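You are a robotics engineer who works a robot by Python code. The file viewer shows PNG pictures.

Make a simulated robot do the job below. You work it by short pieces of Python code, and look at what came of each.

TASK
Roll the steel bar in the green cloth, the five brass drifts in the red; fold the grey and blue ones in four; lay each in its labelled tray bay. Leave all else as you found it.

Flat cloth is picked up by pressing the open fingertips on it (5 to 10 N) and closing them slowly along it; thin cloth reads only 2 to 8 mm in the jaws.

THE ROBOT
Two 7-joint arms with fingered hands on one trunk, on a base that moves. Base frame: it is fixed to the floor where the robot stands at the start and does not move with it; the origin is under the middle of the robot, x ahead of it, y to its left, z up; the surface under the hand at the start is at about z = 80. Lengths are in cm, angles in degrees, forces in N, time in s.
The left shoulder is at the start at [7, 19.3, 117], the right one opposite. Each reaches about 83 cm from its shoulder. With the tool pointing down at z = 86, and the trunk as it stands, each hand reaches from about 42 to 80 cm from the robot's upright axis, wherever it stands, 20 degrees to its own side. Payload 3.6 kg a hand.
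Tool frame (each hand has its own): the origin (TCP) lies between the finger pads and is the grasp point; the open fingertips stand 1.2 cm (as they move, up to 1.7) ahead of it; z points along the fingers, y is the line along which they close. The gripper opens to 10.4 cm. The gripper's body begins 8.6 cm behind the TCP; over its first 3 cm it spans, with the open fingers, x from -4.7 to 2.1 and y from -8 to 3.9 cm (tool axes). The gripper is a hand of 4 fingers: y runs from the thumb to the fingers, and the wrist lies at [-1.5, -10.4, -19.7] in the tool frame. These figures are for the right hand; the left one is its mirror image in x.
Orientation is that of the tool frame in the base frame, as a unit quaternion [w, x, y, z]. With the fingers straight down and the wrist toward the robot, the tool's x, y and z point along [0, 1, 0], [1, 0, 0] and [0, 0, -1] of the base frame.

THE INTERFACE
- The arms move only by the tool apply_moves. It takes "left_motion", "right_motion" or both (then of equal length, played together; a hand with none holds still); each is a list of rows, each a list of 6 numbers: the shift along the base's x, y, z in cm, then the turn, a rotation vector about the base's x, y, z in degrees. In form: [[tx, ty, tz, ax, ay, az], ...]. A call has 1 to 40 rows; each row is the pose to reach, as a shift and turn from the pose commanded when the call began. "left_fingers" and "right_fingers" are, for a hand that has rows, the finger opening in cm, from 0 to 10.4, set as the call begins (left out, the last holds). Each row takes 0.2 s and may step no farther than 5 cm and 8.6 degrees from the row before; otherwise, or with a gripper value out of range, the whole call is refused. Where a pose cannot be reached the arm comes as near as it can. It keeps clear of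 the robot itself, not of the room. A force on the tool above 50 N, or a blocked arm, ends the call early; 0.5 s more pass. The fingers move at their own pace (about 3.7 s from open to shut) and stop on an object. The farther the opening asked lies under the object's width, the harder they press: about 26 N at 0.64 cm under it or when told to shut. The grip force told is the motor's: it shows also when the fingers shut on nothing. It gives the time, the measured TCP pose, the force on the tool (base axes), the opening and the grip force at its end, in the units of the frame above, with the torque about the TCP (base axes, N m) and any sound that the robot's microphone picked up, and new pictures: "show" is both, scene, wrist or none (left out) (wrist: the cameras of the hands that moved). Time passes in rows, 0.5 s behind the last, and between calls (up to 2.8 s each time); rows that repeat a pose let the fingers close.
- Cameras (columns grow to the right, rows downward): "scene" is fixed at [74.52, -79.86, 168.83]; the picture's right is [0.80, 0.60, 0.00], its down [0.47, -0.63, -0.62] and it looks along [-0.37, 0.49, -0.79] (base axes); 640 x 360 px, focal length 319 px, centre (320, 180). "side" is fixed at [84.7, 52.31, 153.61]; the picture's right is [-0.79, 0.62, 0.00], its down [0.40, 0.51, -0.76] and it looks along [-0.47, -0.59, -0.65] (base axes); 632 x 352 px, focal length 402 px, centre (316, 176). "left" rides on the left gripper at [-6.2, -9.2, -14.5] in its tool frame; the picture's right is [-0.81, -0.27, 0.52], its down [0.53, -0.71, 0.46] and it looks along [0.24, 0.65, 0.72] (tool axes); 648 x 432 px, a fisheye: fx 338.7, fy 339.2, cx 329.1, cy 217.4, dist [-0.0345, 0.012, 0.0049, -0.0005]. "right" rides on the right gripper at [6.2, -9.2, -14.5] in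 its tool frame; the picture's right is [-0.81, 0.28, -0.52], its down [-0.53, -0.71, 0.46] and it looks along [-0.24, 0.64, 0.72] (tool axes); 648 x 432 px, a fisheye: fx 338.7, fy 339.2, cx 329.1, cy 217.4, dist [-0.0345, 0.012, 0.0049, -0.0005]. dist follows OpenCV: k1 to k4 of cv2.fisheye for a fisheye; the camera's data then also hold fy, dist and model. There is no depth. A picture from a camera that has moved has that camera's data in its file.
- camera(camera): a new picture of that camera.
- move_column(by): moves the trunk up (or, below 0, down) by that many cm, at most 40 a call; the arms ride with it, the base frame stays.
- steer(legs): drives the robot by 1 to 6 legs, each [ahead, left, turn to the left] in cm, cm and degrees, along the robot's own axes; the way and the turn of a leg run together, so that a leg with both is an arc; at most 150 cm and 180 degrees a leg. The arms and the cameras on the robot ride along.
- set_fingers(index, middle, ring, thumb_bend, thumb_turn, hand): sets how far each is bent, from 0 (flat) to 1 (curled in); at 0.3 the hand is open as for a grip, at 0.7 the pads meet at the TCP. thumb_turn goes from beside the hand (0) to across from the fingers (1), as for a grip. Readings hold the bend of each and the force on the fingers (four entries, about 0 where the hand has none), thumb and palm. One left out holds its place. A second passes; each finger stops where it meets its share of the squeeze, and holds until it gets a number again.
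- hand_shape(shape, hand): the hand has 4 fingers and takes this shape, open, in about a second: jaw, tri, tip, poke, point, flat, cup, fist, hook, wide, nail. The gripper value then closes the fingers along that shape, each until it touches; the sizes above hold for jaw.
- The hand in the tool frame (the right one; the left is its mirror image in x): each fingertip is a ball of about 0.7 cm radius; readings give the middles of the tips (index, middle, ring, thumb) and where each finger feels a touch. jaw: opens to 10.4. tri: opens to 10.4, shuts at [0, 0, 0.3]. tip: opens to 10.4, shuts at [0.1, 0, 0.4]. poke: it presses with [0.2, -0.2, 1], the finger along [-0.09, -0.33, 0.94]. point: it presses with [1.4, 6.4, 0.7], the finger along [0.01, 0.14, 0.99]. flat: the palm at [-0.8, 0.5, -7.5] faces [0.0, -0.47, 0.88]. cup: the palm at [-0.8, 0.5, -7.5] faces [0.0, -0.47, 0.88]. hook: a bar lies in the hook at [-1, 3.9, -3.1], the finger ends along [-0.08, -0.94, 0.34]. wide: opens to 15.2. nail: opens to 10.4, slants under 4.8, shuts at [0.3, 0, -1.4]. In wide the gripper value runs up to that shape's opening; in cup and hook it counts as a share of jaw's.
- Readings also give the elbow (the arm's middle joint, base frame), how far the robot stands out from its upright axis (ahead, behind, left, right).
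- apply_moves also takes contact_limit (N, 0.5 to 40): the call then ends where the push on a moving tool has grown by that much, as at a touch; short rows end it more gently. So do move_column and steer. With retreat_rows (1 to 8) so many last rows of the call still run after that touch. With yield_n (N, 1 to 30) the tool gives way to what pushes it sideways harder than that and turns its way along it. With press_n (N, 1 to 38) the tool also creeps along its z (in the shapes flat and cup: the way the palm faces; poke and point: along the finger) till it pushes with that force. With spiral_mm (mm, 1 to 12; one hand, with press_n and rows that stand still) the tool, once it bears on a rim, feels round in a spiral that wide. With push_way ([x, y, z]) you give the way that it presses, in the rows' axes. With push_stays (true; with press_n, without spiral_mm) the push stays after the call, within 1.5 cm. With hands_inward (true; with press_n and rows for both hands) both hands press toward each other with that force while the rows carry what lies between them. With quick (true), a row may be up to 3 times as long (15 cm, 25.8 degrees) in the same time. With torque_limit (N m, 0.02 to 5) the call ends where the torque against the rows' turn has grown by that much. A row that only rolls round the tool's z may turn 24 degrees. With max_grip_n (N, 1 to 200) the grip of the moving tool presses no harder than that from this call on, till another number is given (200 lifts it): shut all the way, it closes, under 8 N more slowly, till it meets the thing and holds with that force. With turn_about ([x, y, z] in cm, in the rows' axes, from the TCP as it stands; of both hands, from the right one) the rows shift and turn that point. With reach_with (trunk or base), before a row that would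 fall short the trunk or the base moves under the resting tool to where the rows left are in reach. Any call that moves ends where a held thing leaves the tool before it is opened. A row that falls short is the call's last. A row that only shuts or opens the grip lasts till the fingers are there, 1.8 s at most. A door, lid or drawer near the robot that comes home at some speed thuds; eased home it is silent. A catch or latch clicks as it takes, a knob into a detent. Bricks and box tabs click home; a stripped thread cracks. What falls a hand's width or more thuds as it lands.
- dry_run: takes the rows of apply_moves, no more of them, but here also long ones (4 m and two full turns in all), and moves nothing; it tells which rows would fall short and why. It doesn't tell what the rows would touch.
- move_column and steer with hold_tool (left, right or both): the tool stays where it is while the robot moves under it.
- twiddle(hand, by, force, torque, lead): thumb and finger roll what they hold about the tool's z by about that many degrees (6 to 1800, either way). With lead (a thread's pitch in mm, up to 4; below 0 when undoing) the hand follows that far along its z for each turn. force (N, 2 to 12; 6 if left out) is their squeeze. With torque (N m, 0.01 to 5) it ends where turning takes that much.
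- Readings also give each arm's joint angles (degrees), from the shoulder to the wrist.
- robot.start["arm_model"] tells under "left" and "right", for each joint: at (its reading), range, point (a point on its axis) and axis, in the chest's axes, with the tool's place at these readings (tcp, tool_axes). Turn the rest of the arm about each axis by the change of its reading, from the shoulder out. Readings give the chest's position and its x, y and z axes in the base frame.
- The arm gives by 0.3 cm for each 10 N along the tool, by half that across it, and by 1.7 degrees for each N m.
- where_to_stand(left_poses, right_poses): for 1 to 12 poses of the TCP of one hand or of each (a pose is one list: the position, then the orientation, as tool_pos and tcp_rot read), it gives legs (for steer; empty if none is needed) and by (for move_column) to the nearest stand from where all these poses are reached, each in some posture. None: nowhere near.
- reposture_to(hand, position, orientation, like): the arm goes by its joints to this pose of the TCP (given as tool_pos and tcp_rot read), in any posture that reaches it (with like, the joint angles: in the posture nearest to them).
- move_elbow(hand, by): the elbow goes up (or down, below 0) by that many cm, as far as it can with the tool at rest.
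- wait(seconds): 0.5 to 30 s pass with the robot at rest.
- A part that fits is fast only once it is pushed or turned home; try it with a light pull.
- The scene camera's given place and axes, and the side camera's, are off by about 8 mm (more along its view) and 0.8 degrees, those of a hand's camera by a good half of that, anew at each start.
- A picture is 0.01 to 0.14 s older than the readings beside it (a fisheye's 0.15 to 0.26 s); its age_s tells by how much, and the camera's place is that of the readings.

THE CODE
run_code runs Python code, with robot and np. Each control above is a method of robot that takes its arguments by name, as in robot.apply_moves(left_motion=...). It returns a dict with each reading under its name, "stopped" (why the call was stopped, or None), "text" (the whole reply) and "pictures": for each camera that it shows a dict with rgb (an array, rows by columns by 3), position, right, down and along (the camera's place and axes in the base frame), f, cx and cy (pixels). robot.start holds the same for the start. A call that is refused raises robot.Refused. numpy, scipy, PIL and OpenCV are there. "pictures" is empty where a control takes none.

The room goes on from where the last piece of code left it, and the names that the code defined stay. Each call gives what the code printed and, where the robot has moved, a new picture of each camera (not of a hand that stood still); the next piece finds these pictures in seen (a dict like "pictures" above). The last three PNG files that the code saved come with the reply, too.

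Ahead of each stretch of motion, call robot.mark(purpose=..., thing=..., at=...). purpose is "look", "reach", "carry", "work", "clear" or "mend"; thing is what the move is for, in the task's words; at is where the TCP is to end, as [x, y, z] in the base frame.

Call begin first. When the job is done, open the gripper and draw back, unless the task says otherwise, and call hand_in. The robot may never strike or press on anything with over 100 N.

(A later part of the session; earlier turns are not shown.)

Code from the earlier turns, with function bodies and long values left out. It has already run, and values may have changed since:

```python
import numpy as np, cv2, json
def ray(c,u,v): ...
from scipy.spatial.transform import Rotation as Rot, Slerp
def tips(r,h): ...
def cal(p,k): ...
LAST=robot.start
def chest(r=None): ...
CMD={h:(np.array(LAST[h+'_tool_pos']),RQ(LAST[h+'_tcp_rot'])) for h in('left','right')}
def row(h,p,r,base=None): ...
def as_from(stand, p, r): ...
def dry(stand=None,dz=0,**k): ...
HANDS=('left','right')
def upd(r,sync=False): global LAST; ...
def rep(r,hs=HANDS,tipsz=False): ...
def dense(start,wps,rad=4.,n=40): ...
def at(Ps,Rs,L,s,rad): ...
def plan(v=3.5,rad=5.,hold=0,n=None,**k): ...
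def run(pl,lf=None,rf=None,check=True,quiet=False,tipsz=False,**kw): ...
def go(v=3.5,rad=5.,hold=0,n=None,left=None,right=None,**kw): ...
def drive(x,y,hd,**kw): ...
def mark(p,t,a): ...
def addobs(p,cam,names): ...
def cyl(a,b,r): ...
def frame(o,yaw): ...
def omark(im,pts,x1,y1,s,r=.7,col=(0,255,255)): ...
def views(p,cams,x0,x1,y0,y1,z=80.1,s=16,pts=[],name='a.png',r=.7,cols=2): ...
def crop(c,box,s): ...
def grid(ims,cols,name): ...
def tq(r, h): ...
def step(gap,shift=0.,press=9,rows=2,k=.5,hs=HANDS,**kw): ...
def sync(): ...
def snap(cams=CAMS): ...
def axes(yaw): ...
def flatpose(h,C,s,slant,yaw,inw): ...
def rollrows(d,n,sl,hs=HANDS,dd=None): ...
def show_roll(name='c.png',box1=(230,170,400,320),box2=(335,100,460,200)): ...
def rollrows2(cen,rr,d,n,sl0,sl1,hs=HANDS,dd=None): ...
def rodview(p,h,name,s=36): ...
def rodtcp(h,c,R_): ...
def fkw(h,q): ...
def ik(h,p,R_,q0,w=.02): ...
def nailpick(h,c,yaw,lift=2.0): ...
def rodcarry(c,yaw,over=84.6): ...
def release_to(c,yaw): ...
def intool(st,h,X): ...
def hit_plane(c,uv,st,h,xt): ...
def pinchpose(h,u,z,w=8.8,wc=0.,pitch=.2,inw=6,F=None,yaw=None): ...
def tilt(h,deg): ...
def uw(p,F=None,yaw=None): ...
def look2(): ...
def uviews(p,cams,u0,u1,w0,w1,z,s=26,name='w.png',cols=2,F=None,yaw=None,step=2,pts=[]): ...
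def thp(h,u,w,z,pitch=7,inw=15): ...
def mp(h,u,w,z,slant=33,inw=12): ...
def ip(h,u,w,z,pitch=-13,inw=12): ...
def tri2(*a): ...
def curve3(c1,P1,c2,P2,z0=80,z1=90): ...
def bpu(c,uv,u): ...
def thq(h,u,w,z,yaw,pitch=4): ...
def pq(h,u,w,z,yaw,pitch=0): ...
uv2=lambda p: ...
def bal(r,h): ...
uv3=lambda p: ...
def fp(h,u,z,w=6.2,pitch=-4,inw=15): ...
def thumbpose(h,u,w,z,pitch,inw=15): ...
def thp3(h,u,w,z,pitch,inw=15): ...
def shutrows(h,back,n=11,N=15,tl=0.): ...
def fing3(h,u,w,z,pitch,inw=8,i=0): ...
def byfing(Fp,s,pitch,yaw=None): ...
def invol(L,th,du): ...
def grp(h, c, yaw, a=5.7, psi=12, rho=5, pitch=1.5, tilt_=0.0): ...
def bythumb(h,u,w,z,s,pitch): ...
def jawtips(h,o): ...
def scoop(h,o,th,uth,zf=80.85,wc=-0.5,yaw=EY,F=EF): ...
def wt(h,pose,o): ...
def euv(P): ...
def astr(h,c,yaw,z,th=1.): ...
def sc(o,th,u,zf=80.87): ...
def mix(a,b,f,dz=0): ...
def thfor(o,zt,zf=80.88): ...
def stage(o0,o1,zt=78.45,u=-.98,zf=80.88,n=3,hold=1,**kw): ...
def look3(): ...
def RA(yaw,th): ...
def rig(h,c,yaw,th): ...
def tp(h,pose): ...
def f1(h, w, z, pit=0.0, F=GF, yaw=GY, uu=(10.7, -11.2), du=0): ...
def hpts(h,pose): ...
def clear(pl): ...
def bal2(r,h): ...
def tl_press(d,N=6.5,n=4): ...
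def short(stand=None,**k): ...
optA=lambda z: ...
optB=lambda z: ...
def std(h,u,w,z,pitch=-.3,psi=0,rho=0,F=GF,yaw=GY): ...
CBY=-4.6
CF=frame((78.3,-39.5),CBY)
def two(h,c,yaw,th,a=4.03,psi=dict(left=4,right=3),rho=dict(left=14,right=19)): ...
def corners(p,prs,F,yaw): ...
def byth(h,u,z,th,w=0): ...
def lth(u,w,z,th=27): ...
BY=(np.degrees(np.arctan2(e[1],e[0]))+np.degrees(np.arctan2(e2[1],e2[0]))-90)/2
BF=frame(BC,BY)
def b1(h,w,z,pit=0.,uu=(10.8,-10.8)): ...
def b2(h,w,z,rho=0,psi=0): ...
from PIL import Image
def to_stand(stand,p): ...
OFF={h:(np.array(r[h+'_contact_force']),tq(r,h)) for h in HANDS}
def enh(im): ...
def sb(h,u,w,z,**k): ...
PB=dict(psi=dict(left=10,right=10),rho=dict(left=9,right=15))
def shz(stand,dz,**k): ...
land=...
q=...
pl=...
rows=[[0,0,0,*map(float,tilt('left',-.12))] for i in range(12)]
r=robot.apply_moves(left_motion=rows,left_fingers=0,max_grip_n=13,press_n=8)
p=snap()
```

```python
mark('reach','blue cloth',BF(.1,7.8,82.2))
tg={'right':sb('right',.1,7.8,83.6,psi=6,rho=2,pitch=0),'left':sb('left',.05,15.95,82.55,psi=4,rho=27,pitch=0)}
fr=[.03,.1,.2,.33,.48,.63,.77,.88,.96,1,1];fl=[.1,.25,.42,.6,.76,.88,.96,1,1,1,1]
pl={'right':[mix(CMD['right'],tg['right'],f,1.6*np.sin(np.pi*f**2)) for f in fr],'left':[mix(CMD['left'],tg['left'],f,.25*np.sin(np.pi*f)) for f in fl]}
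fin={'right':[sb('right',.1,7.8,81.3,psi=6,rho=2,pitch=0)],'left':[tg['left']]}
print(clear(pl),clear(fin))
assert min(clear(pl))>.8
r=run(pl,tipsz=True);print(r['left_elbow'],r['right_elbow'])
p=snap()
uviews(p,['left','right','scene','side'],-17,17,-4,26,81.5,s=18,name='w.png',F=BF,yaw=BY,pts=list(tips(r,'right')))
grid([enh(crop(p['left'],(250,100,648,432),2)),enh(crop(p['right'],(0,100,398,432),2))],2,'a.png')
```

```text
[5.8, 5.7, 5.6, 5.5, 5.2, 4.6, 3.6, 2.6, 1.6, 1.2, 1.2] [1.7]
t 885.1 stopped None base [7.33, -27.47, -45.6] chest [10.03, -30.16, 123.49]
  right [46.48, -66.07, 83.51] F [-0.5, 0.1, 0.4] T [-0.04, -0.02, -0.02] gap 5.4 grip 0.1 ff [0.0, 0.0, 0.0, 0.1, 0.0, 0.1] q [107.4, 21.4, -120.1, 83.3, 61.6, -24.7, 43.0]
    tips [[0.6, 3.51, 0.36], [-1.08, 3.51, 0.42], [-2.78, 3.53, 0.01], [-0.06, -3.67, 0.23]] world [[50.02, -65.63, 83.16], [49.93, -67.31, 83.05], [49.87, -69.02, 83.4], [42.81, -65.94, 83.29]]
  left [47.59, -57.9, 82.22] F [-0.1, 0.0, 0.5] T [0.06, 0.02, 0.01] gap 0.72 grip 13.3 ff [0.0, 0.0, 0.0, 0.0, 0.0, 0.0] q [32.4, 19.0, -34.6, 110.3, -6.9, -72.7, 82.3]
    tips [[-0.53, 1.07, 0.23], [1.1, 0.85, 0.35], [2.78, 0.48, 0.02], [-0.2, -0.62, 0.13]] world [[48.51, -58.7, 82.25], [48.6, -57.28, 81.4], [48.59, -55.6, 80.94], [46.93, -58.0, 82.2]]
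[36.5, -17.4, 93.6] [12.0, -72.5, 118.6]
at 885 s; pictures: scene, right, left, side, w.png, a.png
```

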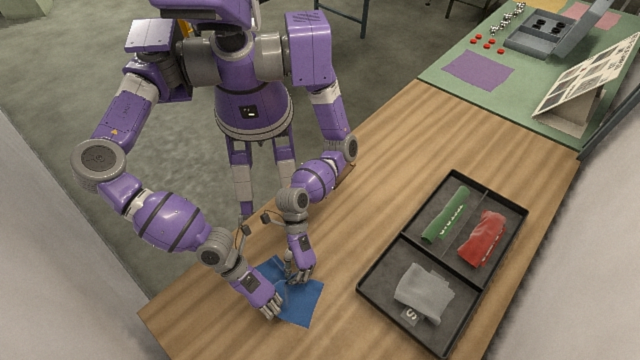

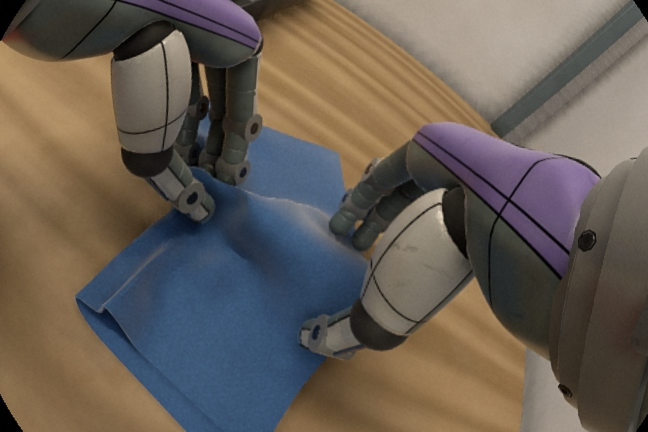

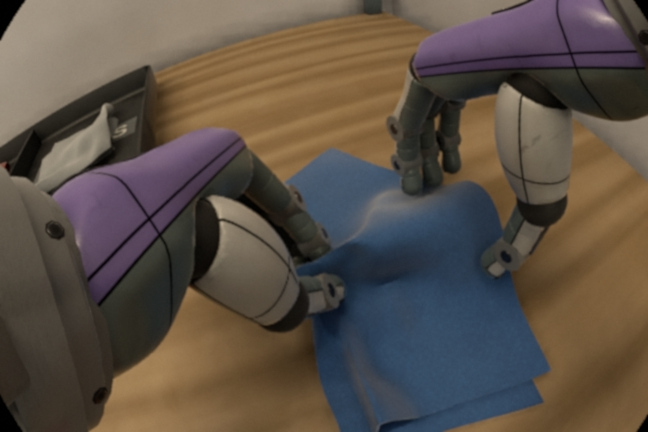

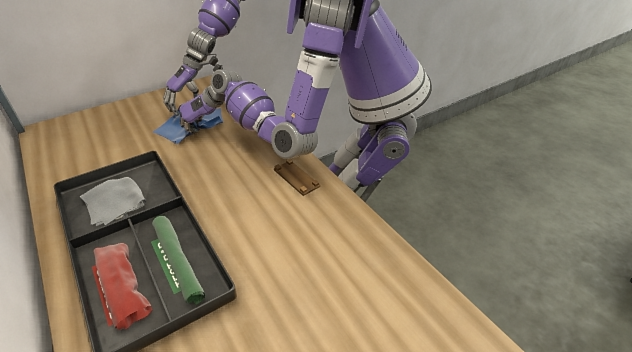

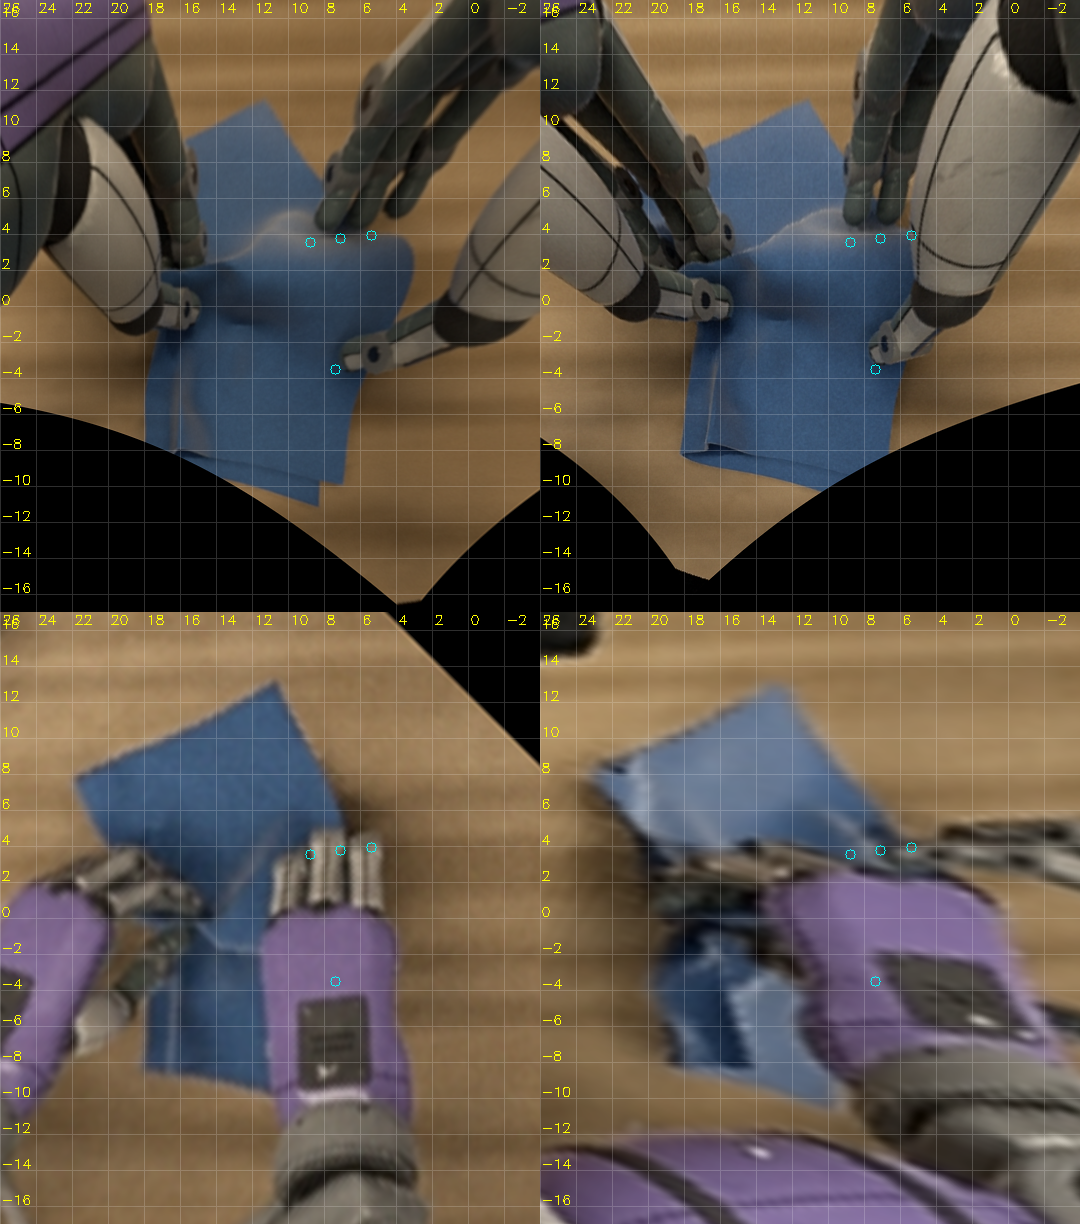

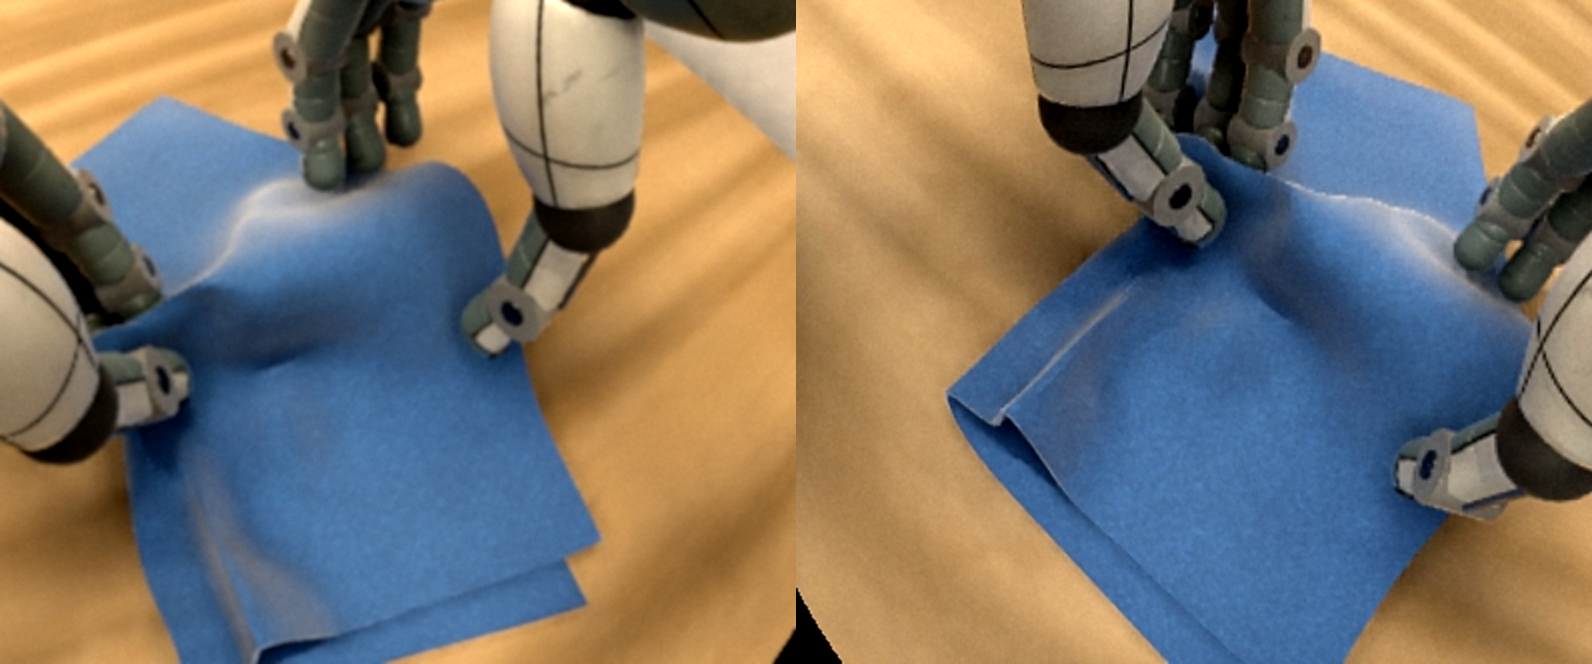

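```python
cL,cR=cal(p,'left'),cal(p,'right')
def onz(c,uv,z):
    d=ray(c,*uv);return c['position']+d*(z-c['position'][2])/d[2]
for nm,uv in(('near up',(549,370.5)),('near low',(542.5,401.5)),('far',(332.5,148.5))):
    print(nm,uw(onz(cL,uv,80.3),BF,BY).round(2))
for nm,uv in(('crest',(472.5,181.5)),('e1',(494,205)),('e2',(501,235)),('e3',(512,278)),('e4',(525,315)),('f1',(400,173)),('crest in',(385,192))):
    print(nm,[uw(onz(cL,uv,z),BF,BY).round(1).tolist() for z in(80.5,81.5,82.5,83.5,84.5)])
print('crest in R',[uw(onz(cR,(315,209),z),BF,BY).round(1).tolist() for z in(81.5,82.5,83.5,84.5)])
print('far R',uw(onz(cR,(338,152),80.3),BF,BY).round(2))
print([uw(t,BF,BY).round(2) for t in tips(r,'right')])
print([uw(t,BF,BY).round(2) for t in tips(r,'left')])
Image.fromarray(enh(crop(p['left'],(300,110,580,330),4))).save('a.png')
Image.fromarray(enh(crop(p['scene'],(230,240,340,340),9))).save('b.png')
Image.fromarray(enh(crop(p['side'],(140,80,240,160),10))).save('c.png')
```

```text
near up [-10.     6.31  80.3 ]
near low [-11.29   7.68  80.3 ]
far [12.68 10.76 80.3 ]
crest [[4.3, 2.5, 80.5], [3.5, 3.3, 81.5], [2.8, 4.2, 82.5], [2.0, 5.1, 83.5], [1.3, 5.9, 84.5]]
e1 [[1.6, 2.4, 80.5], [1.0, 3.3, 81.5], [0.4, 4.1, 82.5], [-0.2, 5.0, 83.5], [-0.8, 5.9, 84.5]]
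e2 [[-0.8, 3.7, 80.5], [-1.2, 4.5, 81.5], [-1.7, 5.3, 82.5], [-2.2, 6.1, 83.5], [-2.6, 6.8, 84.5]]
e3 [[-3.8, 5.1, 80.5], [-4.1, 5.8, 81.5], [-4.4, 6.5, 82.5], [-4.7, 7.2, 83.5], [-5.0, 7.9, 84.5]]
e4 [[-6.3, 5.8, 80.5], [-6.5, 6.5, 81.5], [-6.6, 7.2, 82.5], [-6.8, 7.8, 83.5], [-6.9, 8.5, 84.5]]
f1 [[7.4, 7.2, 80.5], [6.5, 7.8, 81.5], [5.5, 8.4, 82.5], [4.6, 9.0, 83.5], [3.6, 9.6, 84.5]]
crest in [[6.1, 9.2, 80.5], [5.2, 9.7, 81.5], [4.4, 10.2, 82.5], [3.5, 10.6, 83.5], [2.6, 11.1, 84.5]]
crest in R [[5.2, 10.4, 81.5], [4.3, 10.5, 82.5], [3.4, 10.7, 83.5], [2.5, 10.8, 84.5]]
far R [13.03 11.05 80.3 ]
[array([ 3.56,  8.73, 83.16]), array([ 3.72,  7.07, 83.05]), array([ 3.91,  5.36, 83.4 ]), array([-3.52,  7.36, 83.29])]
[array([ 1.03, 15.37, 82.25]), array([ 0.91, 16.78, 81.4 ]), array([ 0.65, 18.45, 80.94]), array([-0.63, 15.83, 82.2 ])]
at 885 s; pictures: a.png, b.png, c.png
```

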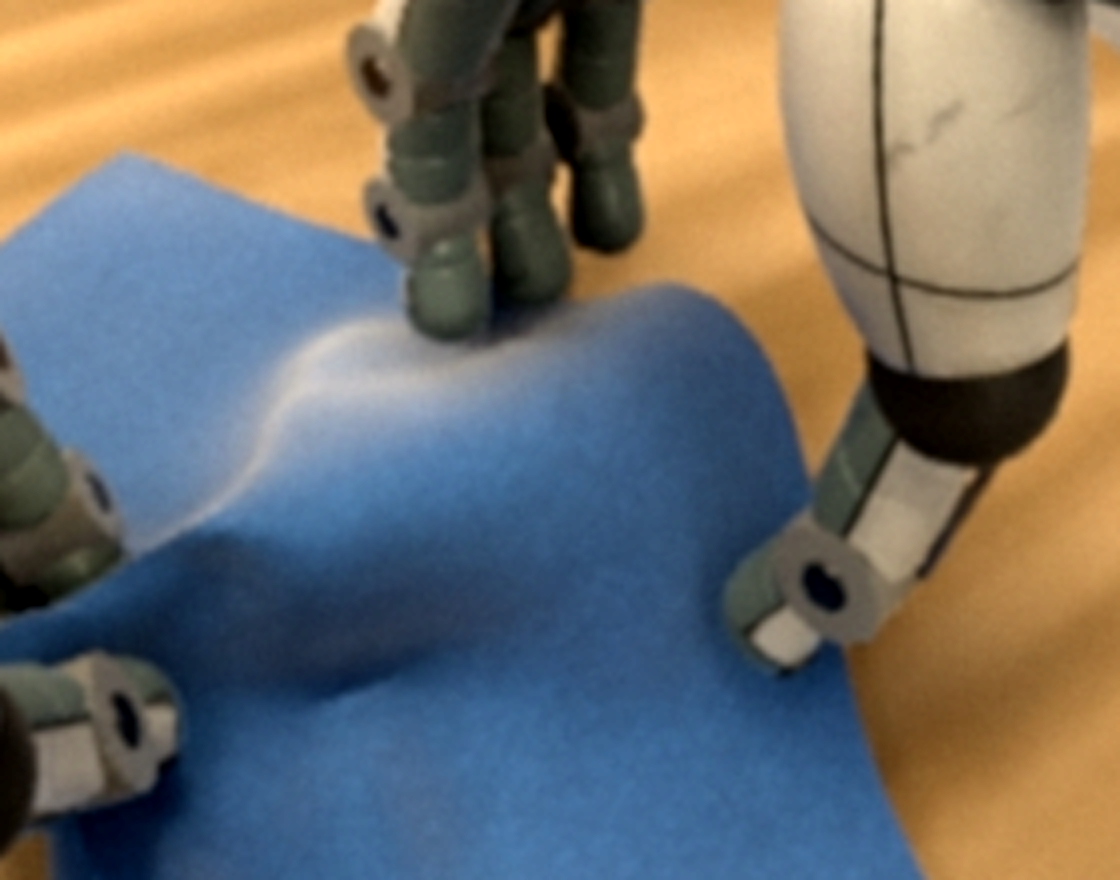

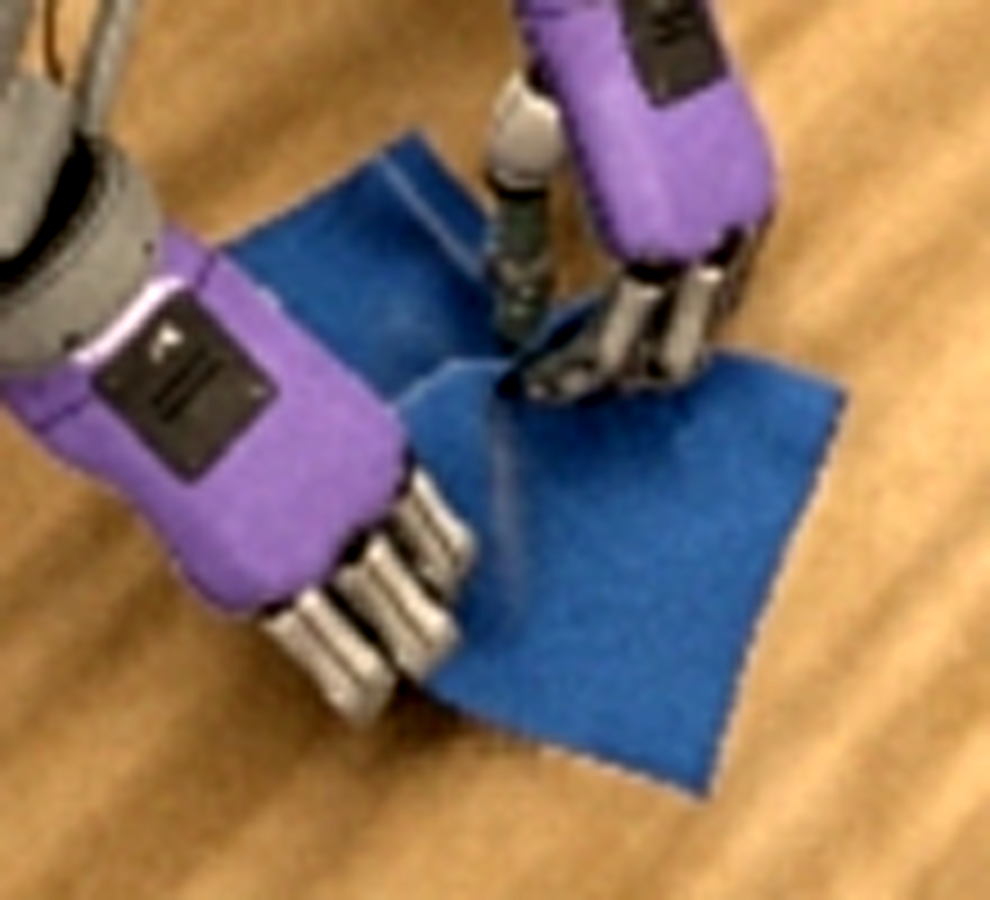

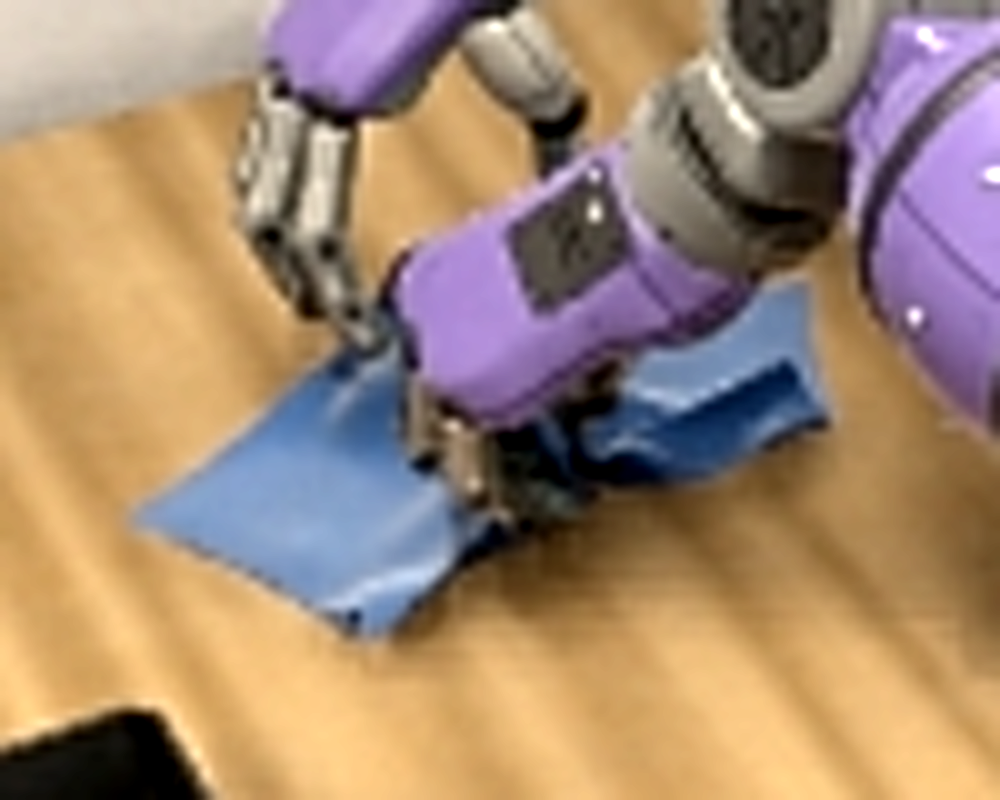

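```python
mark('work','blue cloth',BF(.45,7.6,82.2))
pl={'right':[sb('right',.2+.3*min(1,(i+1)/3),7.8-.2*min(1,(i+1)/3),z,psi=6,rho=2,pitch=0) for i,z in enumerate([83.0,82.45,82.2]+[82.15]*11)]}
r=run(pl,rf=0.,max_grip_n=13,tipsz=True)
p=snap()
uviews(p,['left','right','scene','side'],-17,17,-4,26,80.5,s=18,name='w.png',F=BF,yaw=BY)
grid([enh(crop(p['left'],(250,100,648,432),2)),enh(crop(p['right'],(0,100,398,432),2))],2,'a.png')
```

```text
t 888.2 stopped None base [7.32, -27.47, -45.6] chest [10.03, -30.16, 123.49]
  right [46.87, -66.34, 82.07] F [0.3, 0.8, 0.5] T [-0.05, 0.01, -0.05] gap 0.0 grip 12.6 ff [0.1, 0.0, 0.0, 0.0, 0.0, 0.0] q [105.5, 20.0, -120.4, 80.0, 62.3, -23.2, 41.5]
    tips [[1.01, 0.26, 0.43], [-1.08, 0.08, 0.27], [-2.81, 0.02, 0.17], [0.1, -1.06, 0.56]] world [[47.18, -65.33, 81.67], [46.89, -67.41, 81.76], [46.75, -69.14, 81.81], [45.82, -66.17, 81.52]]
at 888 s; pictures: scene, right, side, w.png, a.png
```

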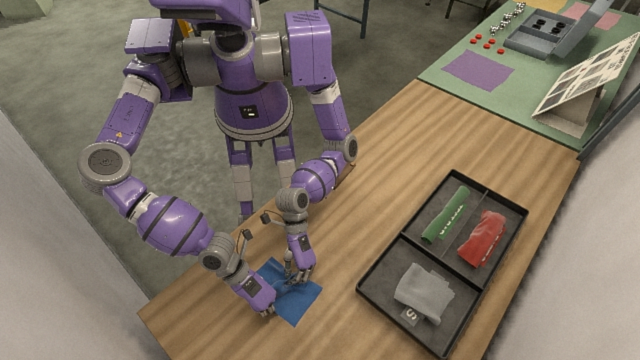

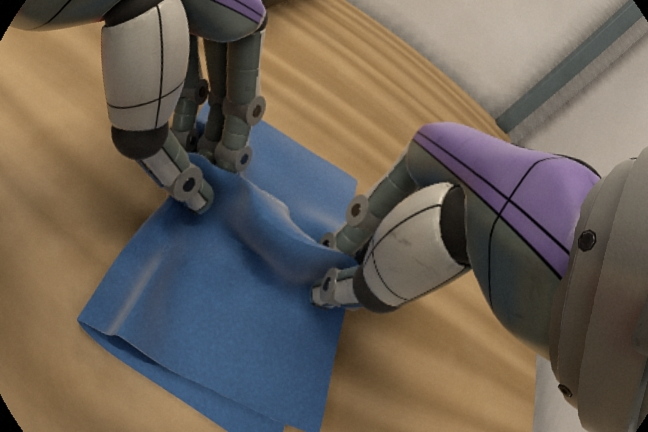

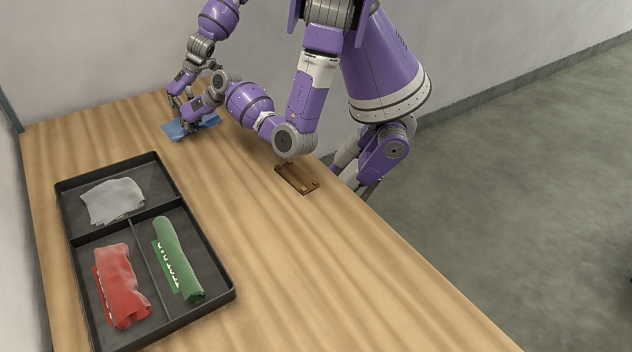

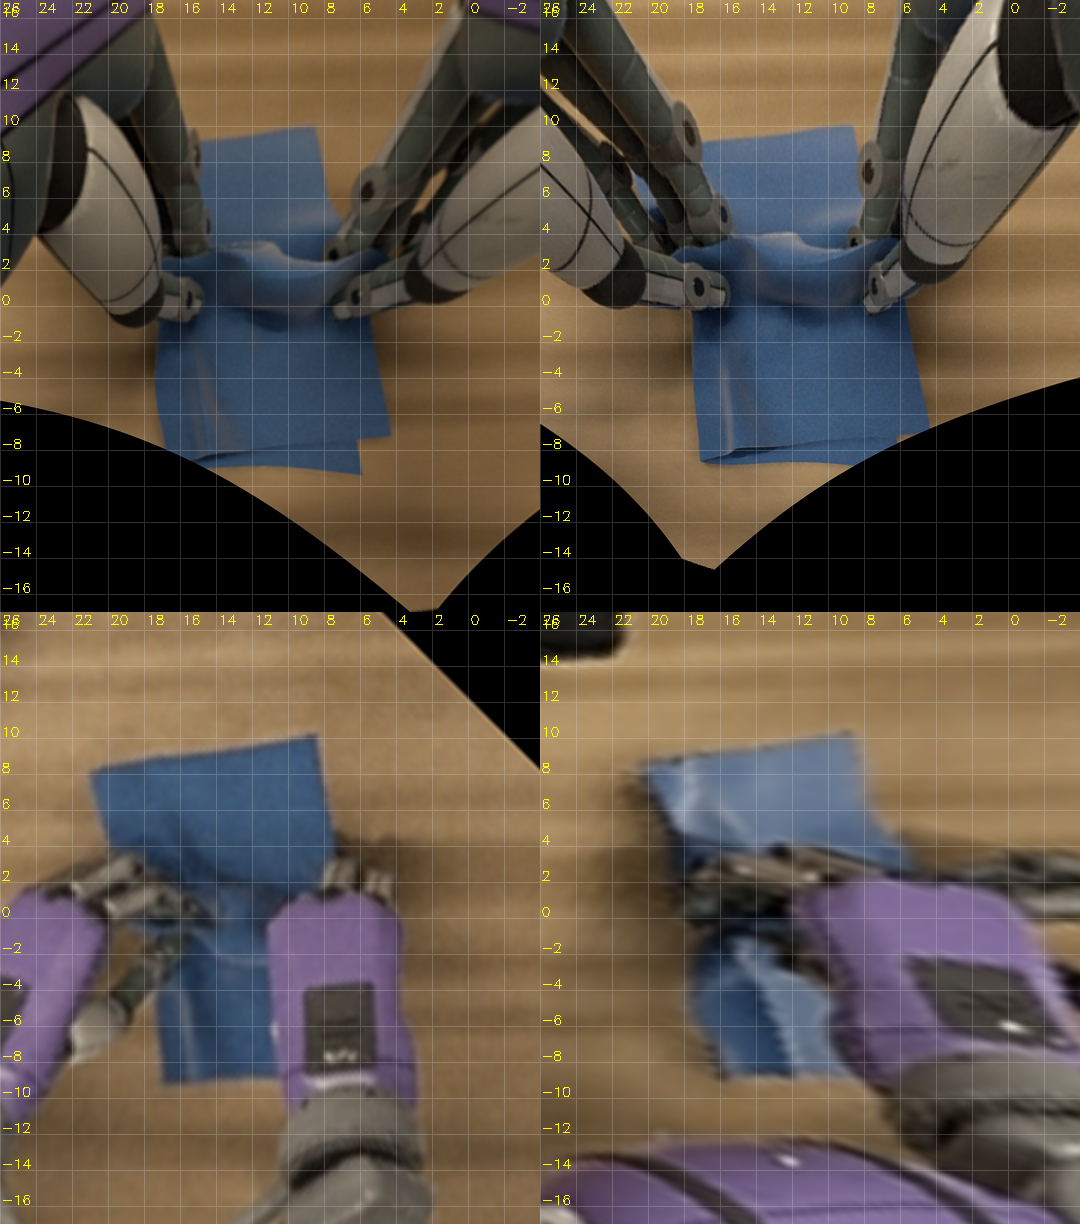

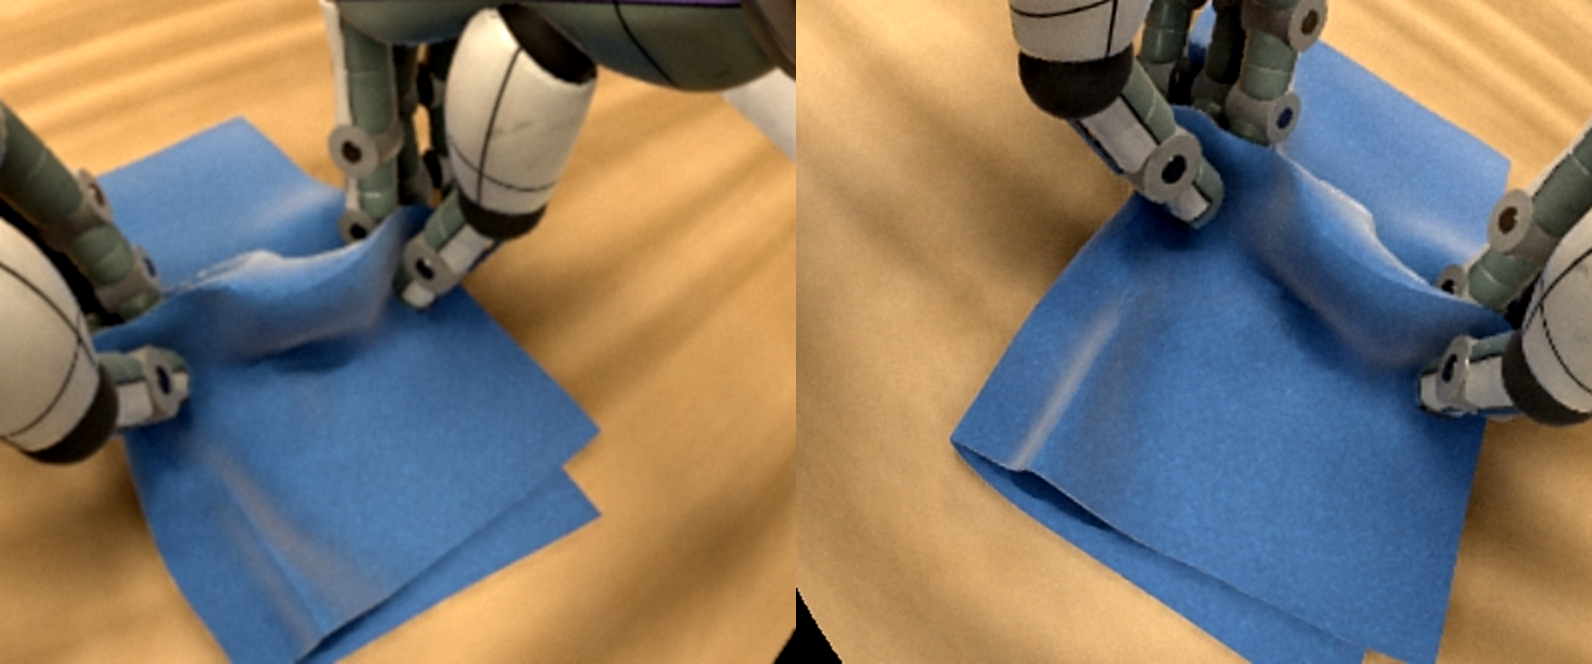

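```python
cm=(np.array(LAST['left_tool_pos'])+np.array(LAST['right_tool_pos']))/2;print(cm,np.linalg.norm(np.array(LAST['left_tool_pos'])-np.array(LAST['right_tool_pos'])))
A2=4.2
land=[(-20,92,0),(-13,91.3,-4),(-9,89.5,-9),(-6,87.5,-14),(-3.6,85.8,-18),(-2.3,85,-20),(-1.8,84.7,-20),(1.3,85.5,-12)]
for st in((11.2,-35.5,-4.6),(11.1,-37,-4.6),(11.1,-38,-4.6),(11.1,-39.5,-4.6),(11.1,-38,0)):
    print(st,[x[:120] for x in short(st,**{h:[two(h,CF(u,3,z),CBY,th,a=A2,**PB) for u,z,th in land] for h in HANDS})])
```

```text
[ 47.22  -62.125  82.14 ] 8.460171393062916
(11.2, -35.5, -4.6) ['right hand would fall short: row 6, 7, 8 (row 6: the arm is stretched; short by 0.3 cm and 0.0 degrees; the last pose is']
(11.1, -37, -4.6) ['right hand would fall short: row 6, 7, 8 (row 6: the arm is stretched; short by 0.4 cm and 1.0 degrees; the last pose is']
(11.1, -38, -4.6) ['right hand would fall short: row 6, 7, 8 (row 6: the arm is stretched; short by 0.5 cm and 1.0 degrees; the last pose is']
(11.1, -39.5, -4.6) ['right hand would fall short: row 6, 7, 8 (row 6: the arm is stretched; short by 0.7 cm and 1.0 degrees; the last pose is']
(11.1, -38, 0) ['left hand would fall short: row 6, 7, 8 (row 6: the arm is stretched; short by 0.3 cm and 0.0 degrees; the last pose is ']
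at 888 s; pictures: scene, side
```

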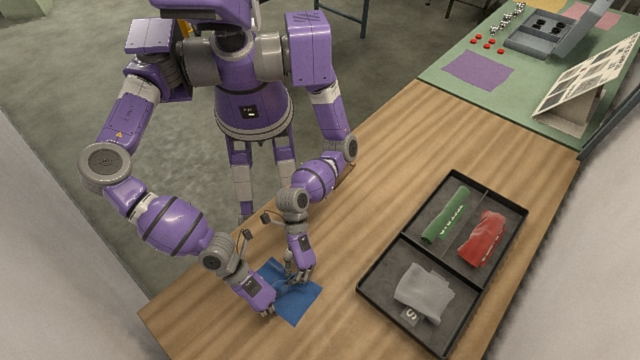

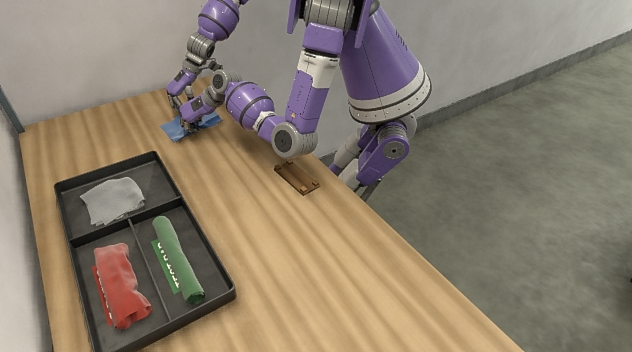

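```python
sync()
ST2=(11.2,-34.3,-4.6)
cE,RE=as_from(ST2,CF(-20,3,97.3),Rot.from_euler('z',CBY,degrees=True));yE=RE.as_euler('zyx',degrees=True)[0];print(cE,yE)
zs=[82.7,83.5,84.7,86.3,88.2,90.3,92.3,94,95.3,96.2,96.8,97.1,97.3,97.3]
fs=[.03,.1,.22,.38,.55,.72,.86,.95,1,1,1,1,1,1]
gs=[0,0,0,0,0,.02,.08,.2,.36,.54,.71,.86,.96,1]
pl={}
for h in HANDS:
    pl[h]=[]
    for z,f,g in zip(zs,fs,gs):
        c=np.r_[cm[:2]+(cE[:2]-cm[:2])*g,z];A=Rot.from_euler('z',(yE-BY)*g,degrees=True)
        e=two(h,[0,0,0],BY,0,a=4.22,**PB);s=(CMD[h][0]-cm,CMD[h][1]);m=mix(s,e,f)
        pl[h].append((c+A.apply(m[0]),A*m[1]))
print(clear(pl));print(short(None,**pl))
assert min(clear(pl))>.8
mark('carry','blue cloth',CF(-1.8,-1.2,84.7))
r=run(pl,tipsz=True);print(r['left_elbow'],r['right_elbow'])
p=snap()
grid([enh(crop(p['left'],(250,100,648,432),2)),enh(crop(p['right'],(0,100,398,432),2)),enh(crop(p['scene'],(200,190,359,323),5)),enh(crop(p['side'],(120,30,279,163),5))],2,'a.png')
```

```text
[ 42.69965711 -59.02760705  97.3       ] -45.6
[1.5, 1.5, 1.5, 1.5, 1.5, 1.5, 1.6, 1.6, 1.7, 1.7, 1.7, 1.7, 1.7, 1.7]
['every row is in reach']
t 891.4 stopped None base [7.33, -27.47, -45.6] chest [10.05, -30.19, 123.4]
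  left [45.68, -56.07, 97.27] F [-1.2, -0.3, 0.9] T [0.02, 0.02, -0.01] gap 0.68 grip 13.1 ff [0.0, 0.0, 0.0, 0.1, 0.0, 0.0] q [53.6, 25.8, -31.1, 124.8, 29.5, -96.5, 40.1]
    tips [[-0.5, 0.92, 0.27], [1.1, 0.85, 0.35], [2.78, 0.48, 0.02], [-0.2, -0.62, 0.13]] world [[45.76, -57.13, 97.09], [47.01, -56.19, 96.76], [48.21, -54.91, 96.82], [45.15, -55.68, 97.17]]
  right [39.66, -61.97, 97.32] F [1.0, 0.7, -0.5] T [-0.08, 0.0, -0.05] gap 0.0 grip 13.3 ff [0.1, 0.0, 0.1, 0.1, 0.0, 0.0] q [121.0, 37.4, -113.1, 121.4, 45.9, -53.0, 97.9]
    tips [[1.17, 0.41, 0.46], [-1.11, 0.13, 0.42], [-2.81, 0.02, 0.17], [0.06, -0.9, 0.45]] world [[40.72, -61.19, 97.18], [39.21, -62.83, 96.63], [38.13, -64.16, 96.43], [39.03, -61.31, 96.9]]
[45.7, -21.6, 99.3] [4.0, -75.5, 125.4]
at 892 s; pictures: scene, right, left, side, a.png
```

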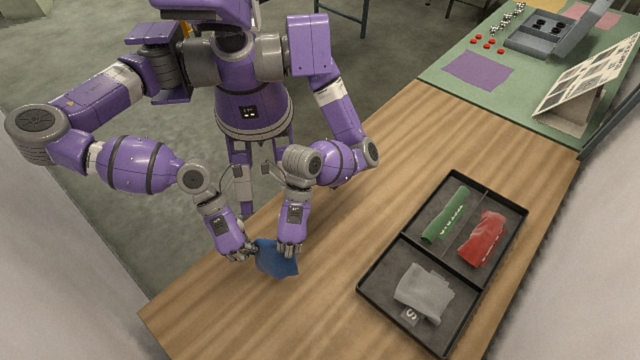

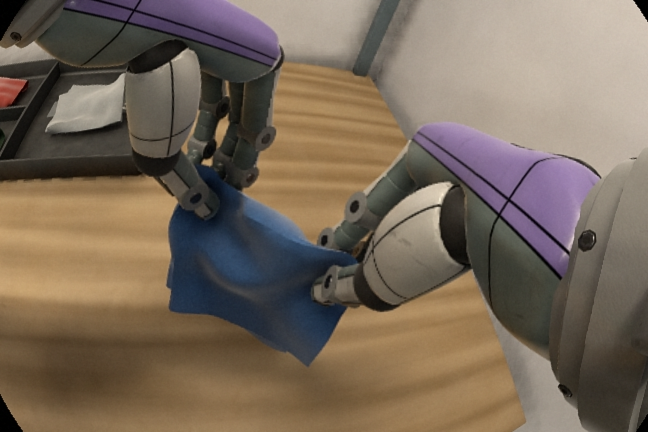

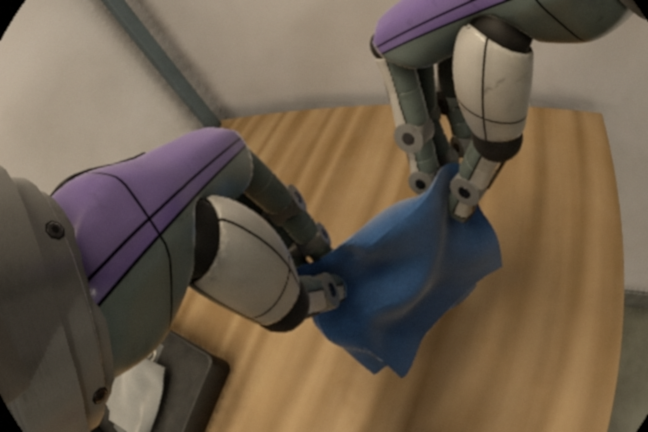

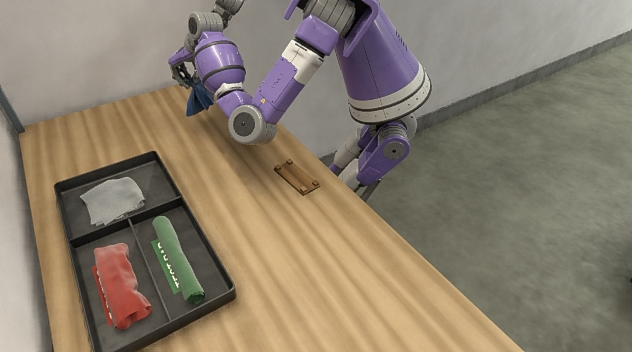

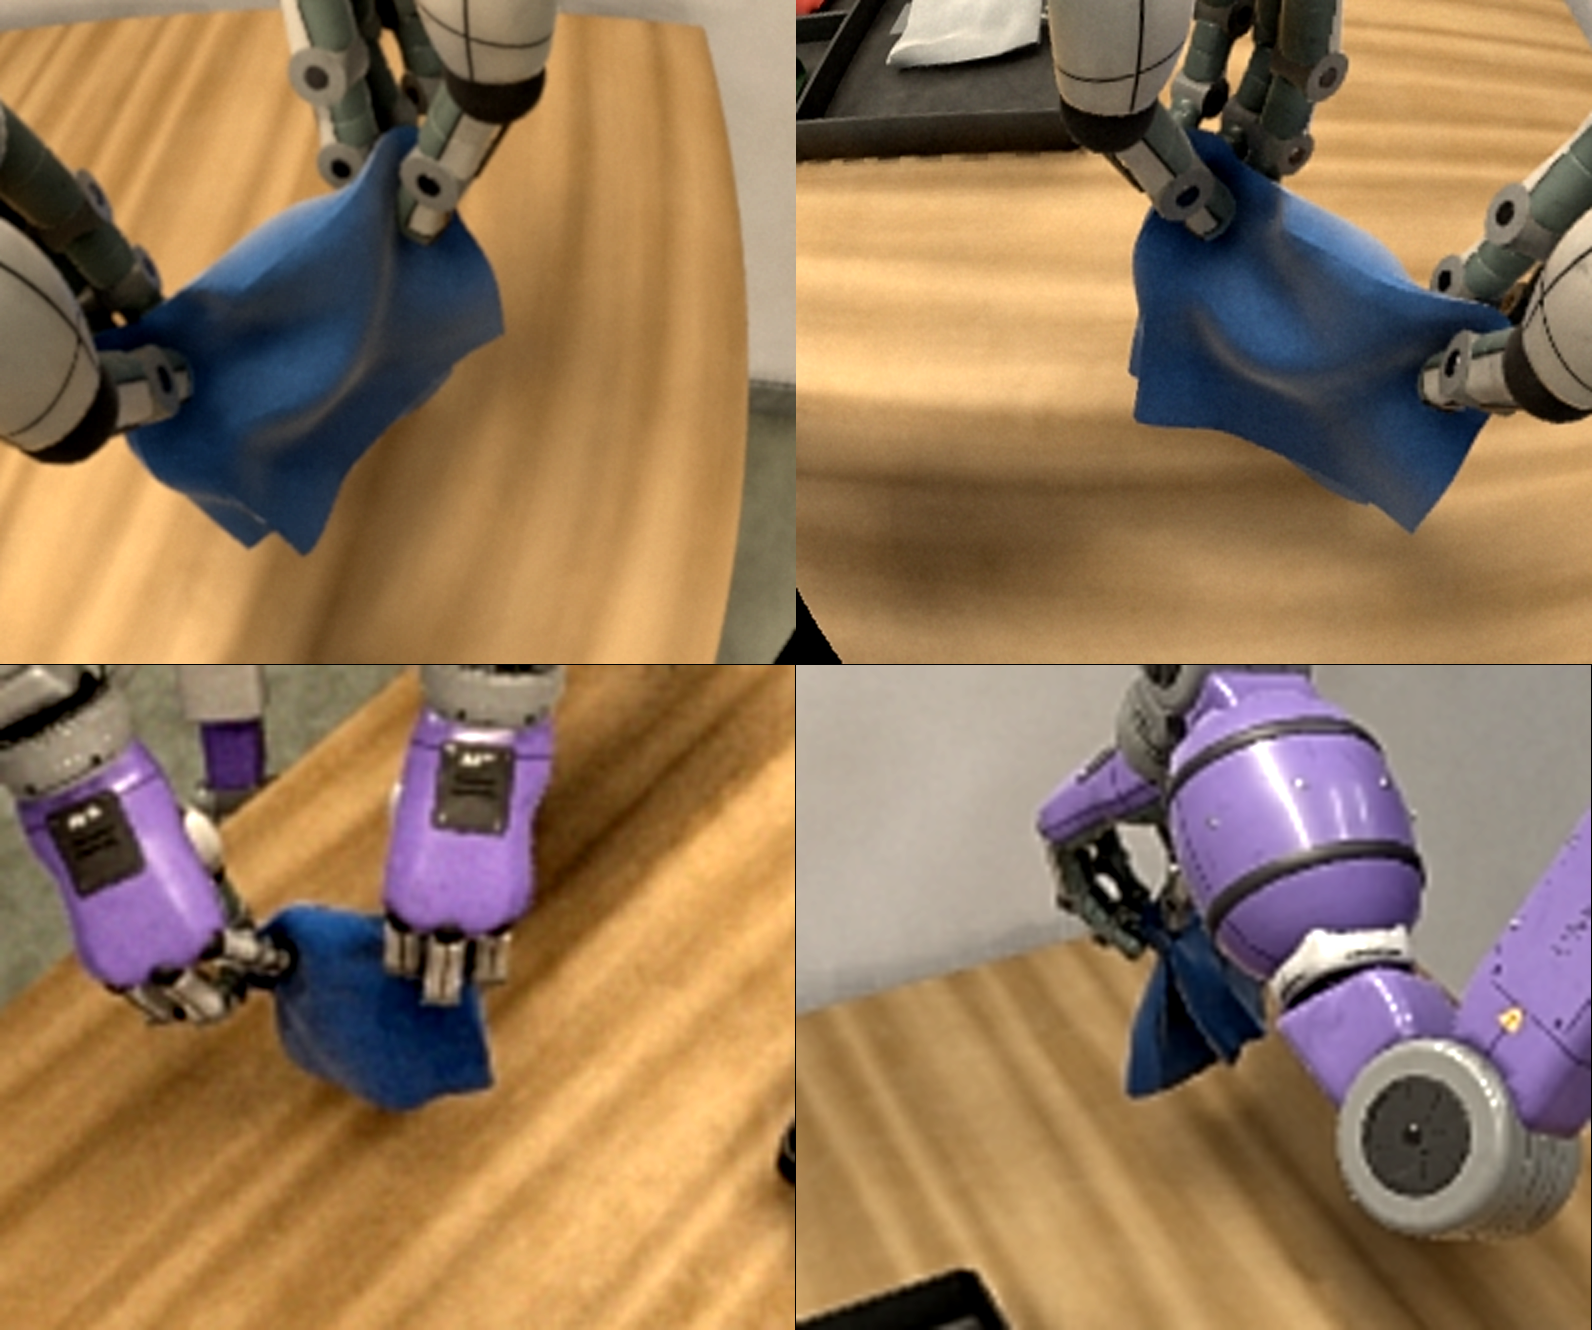

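```python
r=drive(*ST2)
cm=(CMD['left'][0]+CMD['right'][0])/2;print(uw(cm,CF,CBY))
p=snap()
grid([enh(p['left']['rgb']),enh(p['right']['rgb']),enh(crop(p['scene'],(300,180,480,300),3.6)),enh(crop(p['side'],(60,90,240,210),3.6))],2,'a.png')
uviews(p,['left','right','scene','side'],-16,14,-13,13,81.0,s=20,name='w.png',F=CF,yaw=CBY)
```

```text
t 894.7 stopped None base [11.15, -34.64, -5.5] chest [14.82, -34.87, 123.4]
  left [58.75, -31.56, 97.23] F [-0.6, -1.1, 0.7] T [0.03, 0.03, -0.02] gap 0.68 grip 12.7 ff [0.0, 0.0, 0.1, 0.0, 0.1, 0.0] q [53.6, 25.8, -31.1, 124.8, 29.5, -96.6, 40.1]
  right [57.97, -39.95, 97.28] F [0.2, 1.0, -0.4] T [-0.06, -0.05, -0.06] gap 0.0 grip 13.3 ff [0.1, 0.0, 0.1, 0.0, 0.0, 0.0] q [121.1, 37.4, -113.2, 121.3, 46.1, -52.9, 97.7]
[-20.17611581   2.13377035  97.255     ]
at 895 s; pictures: scene, right, left, side, a.png, w.png
```

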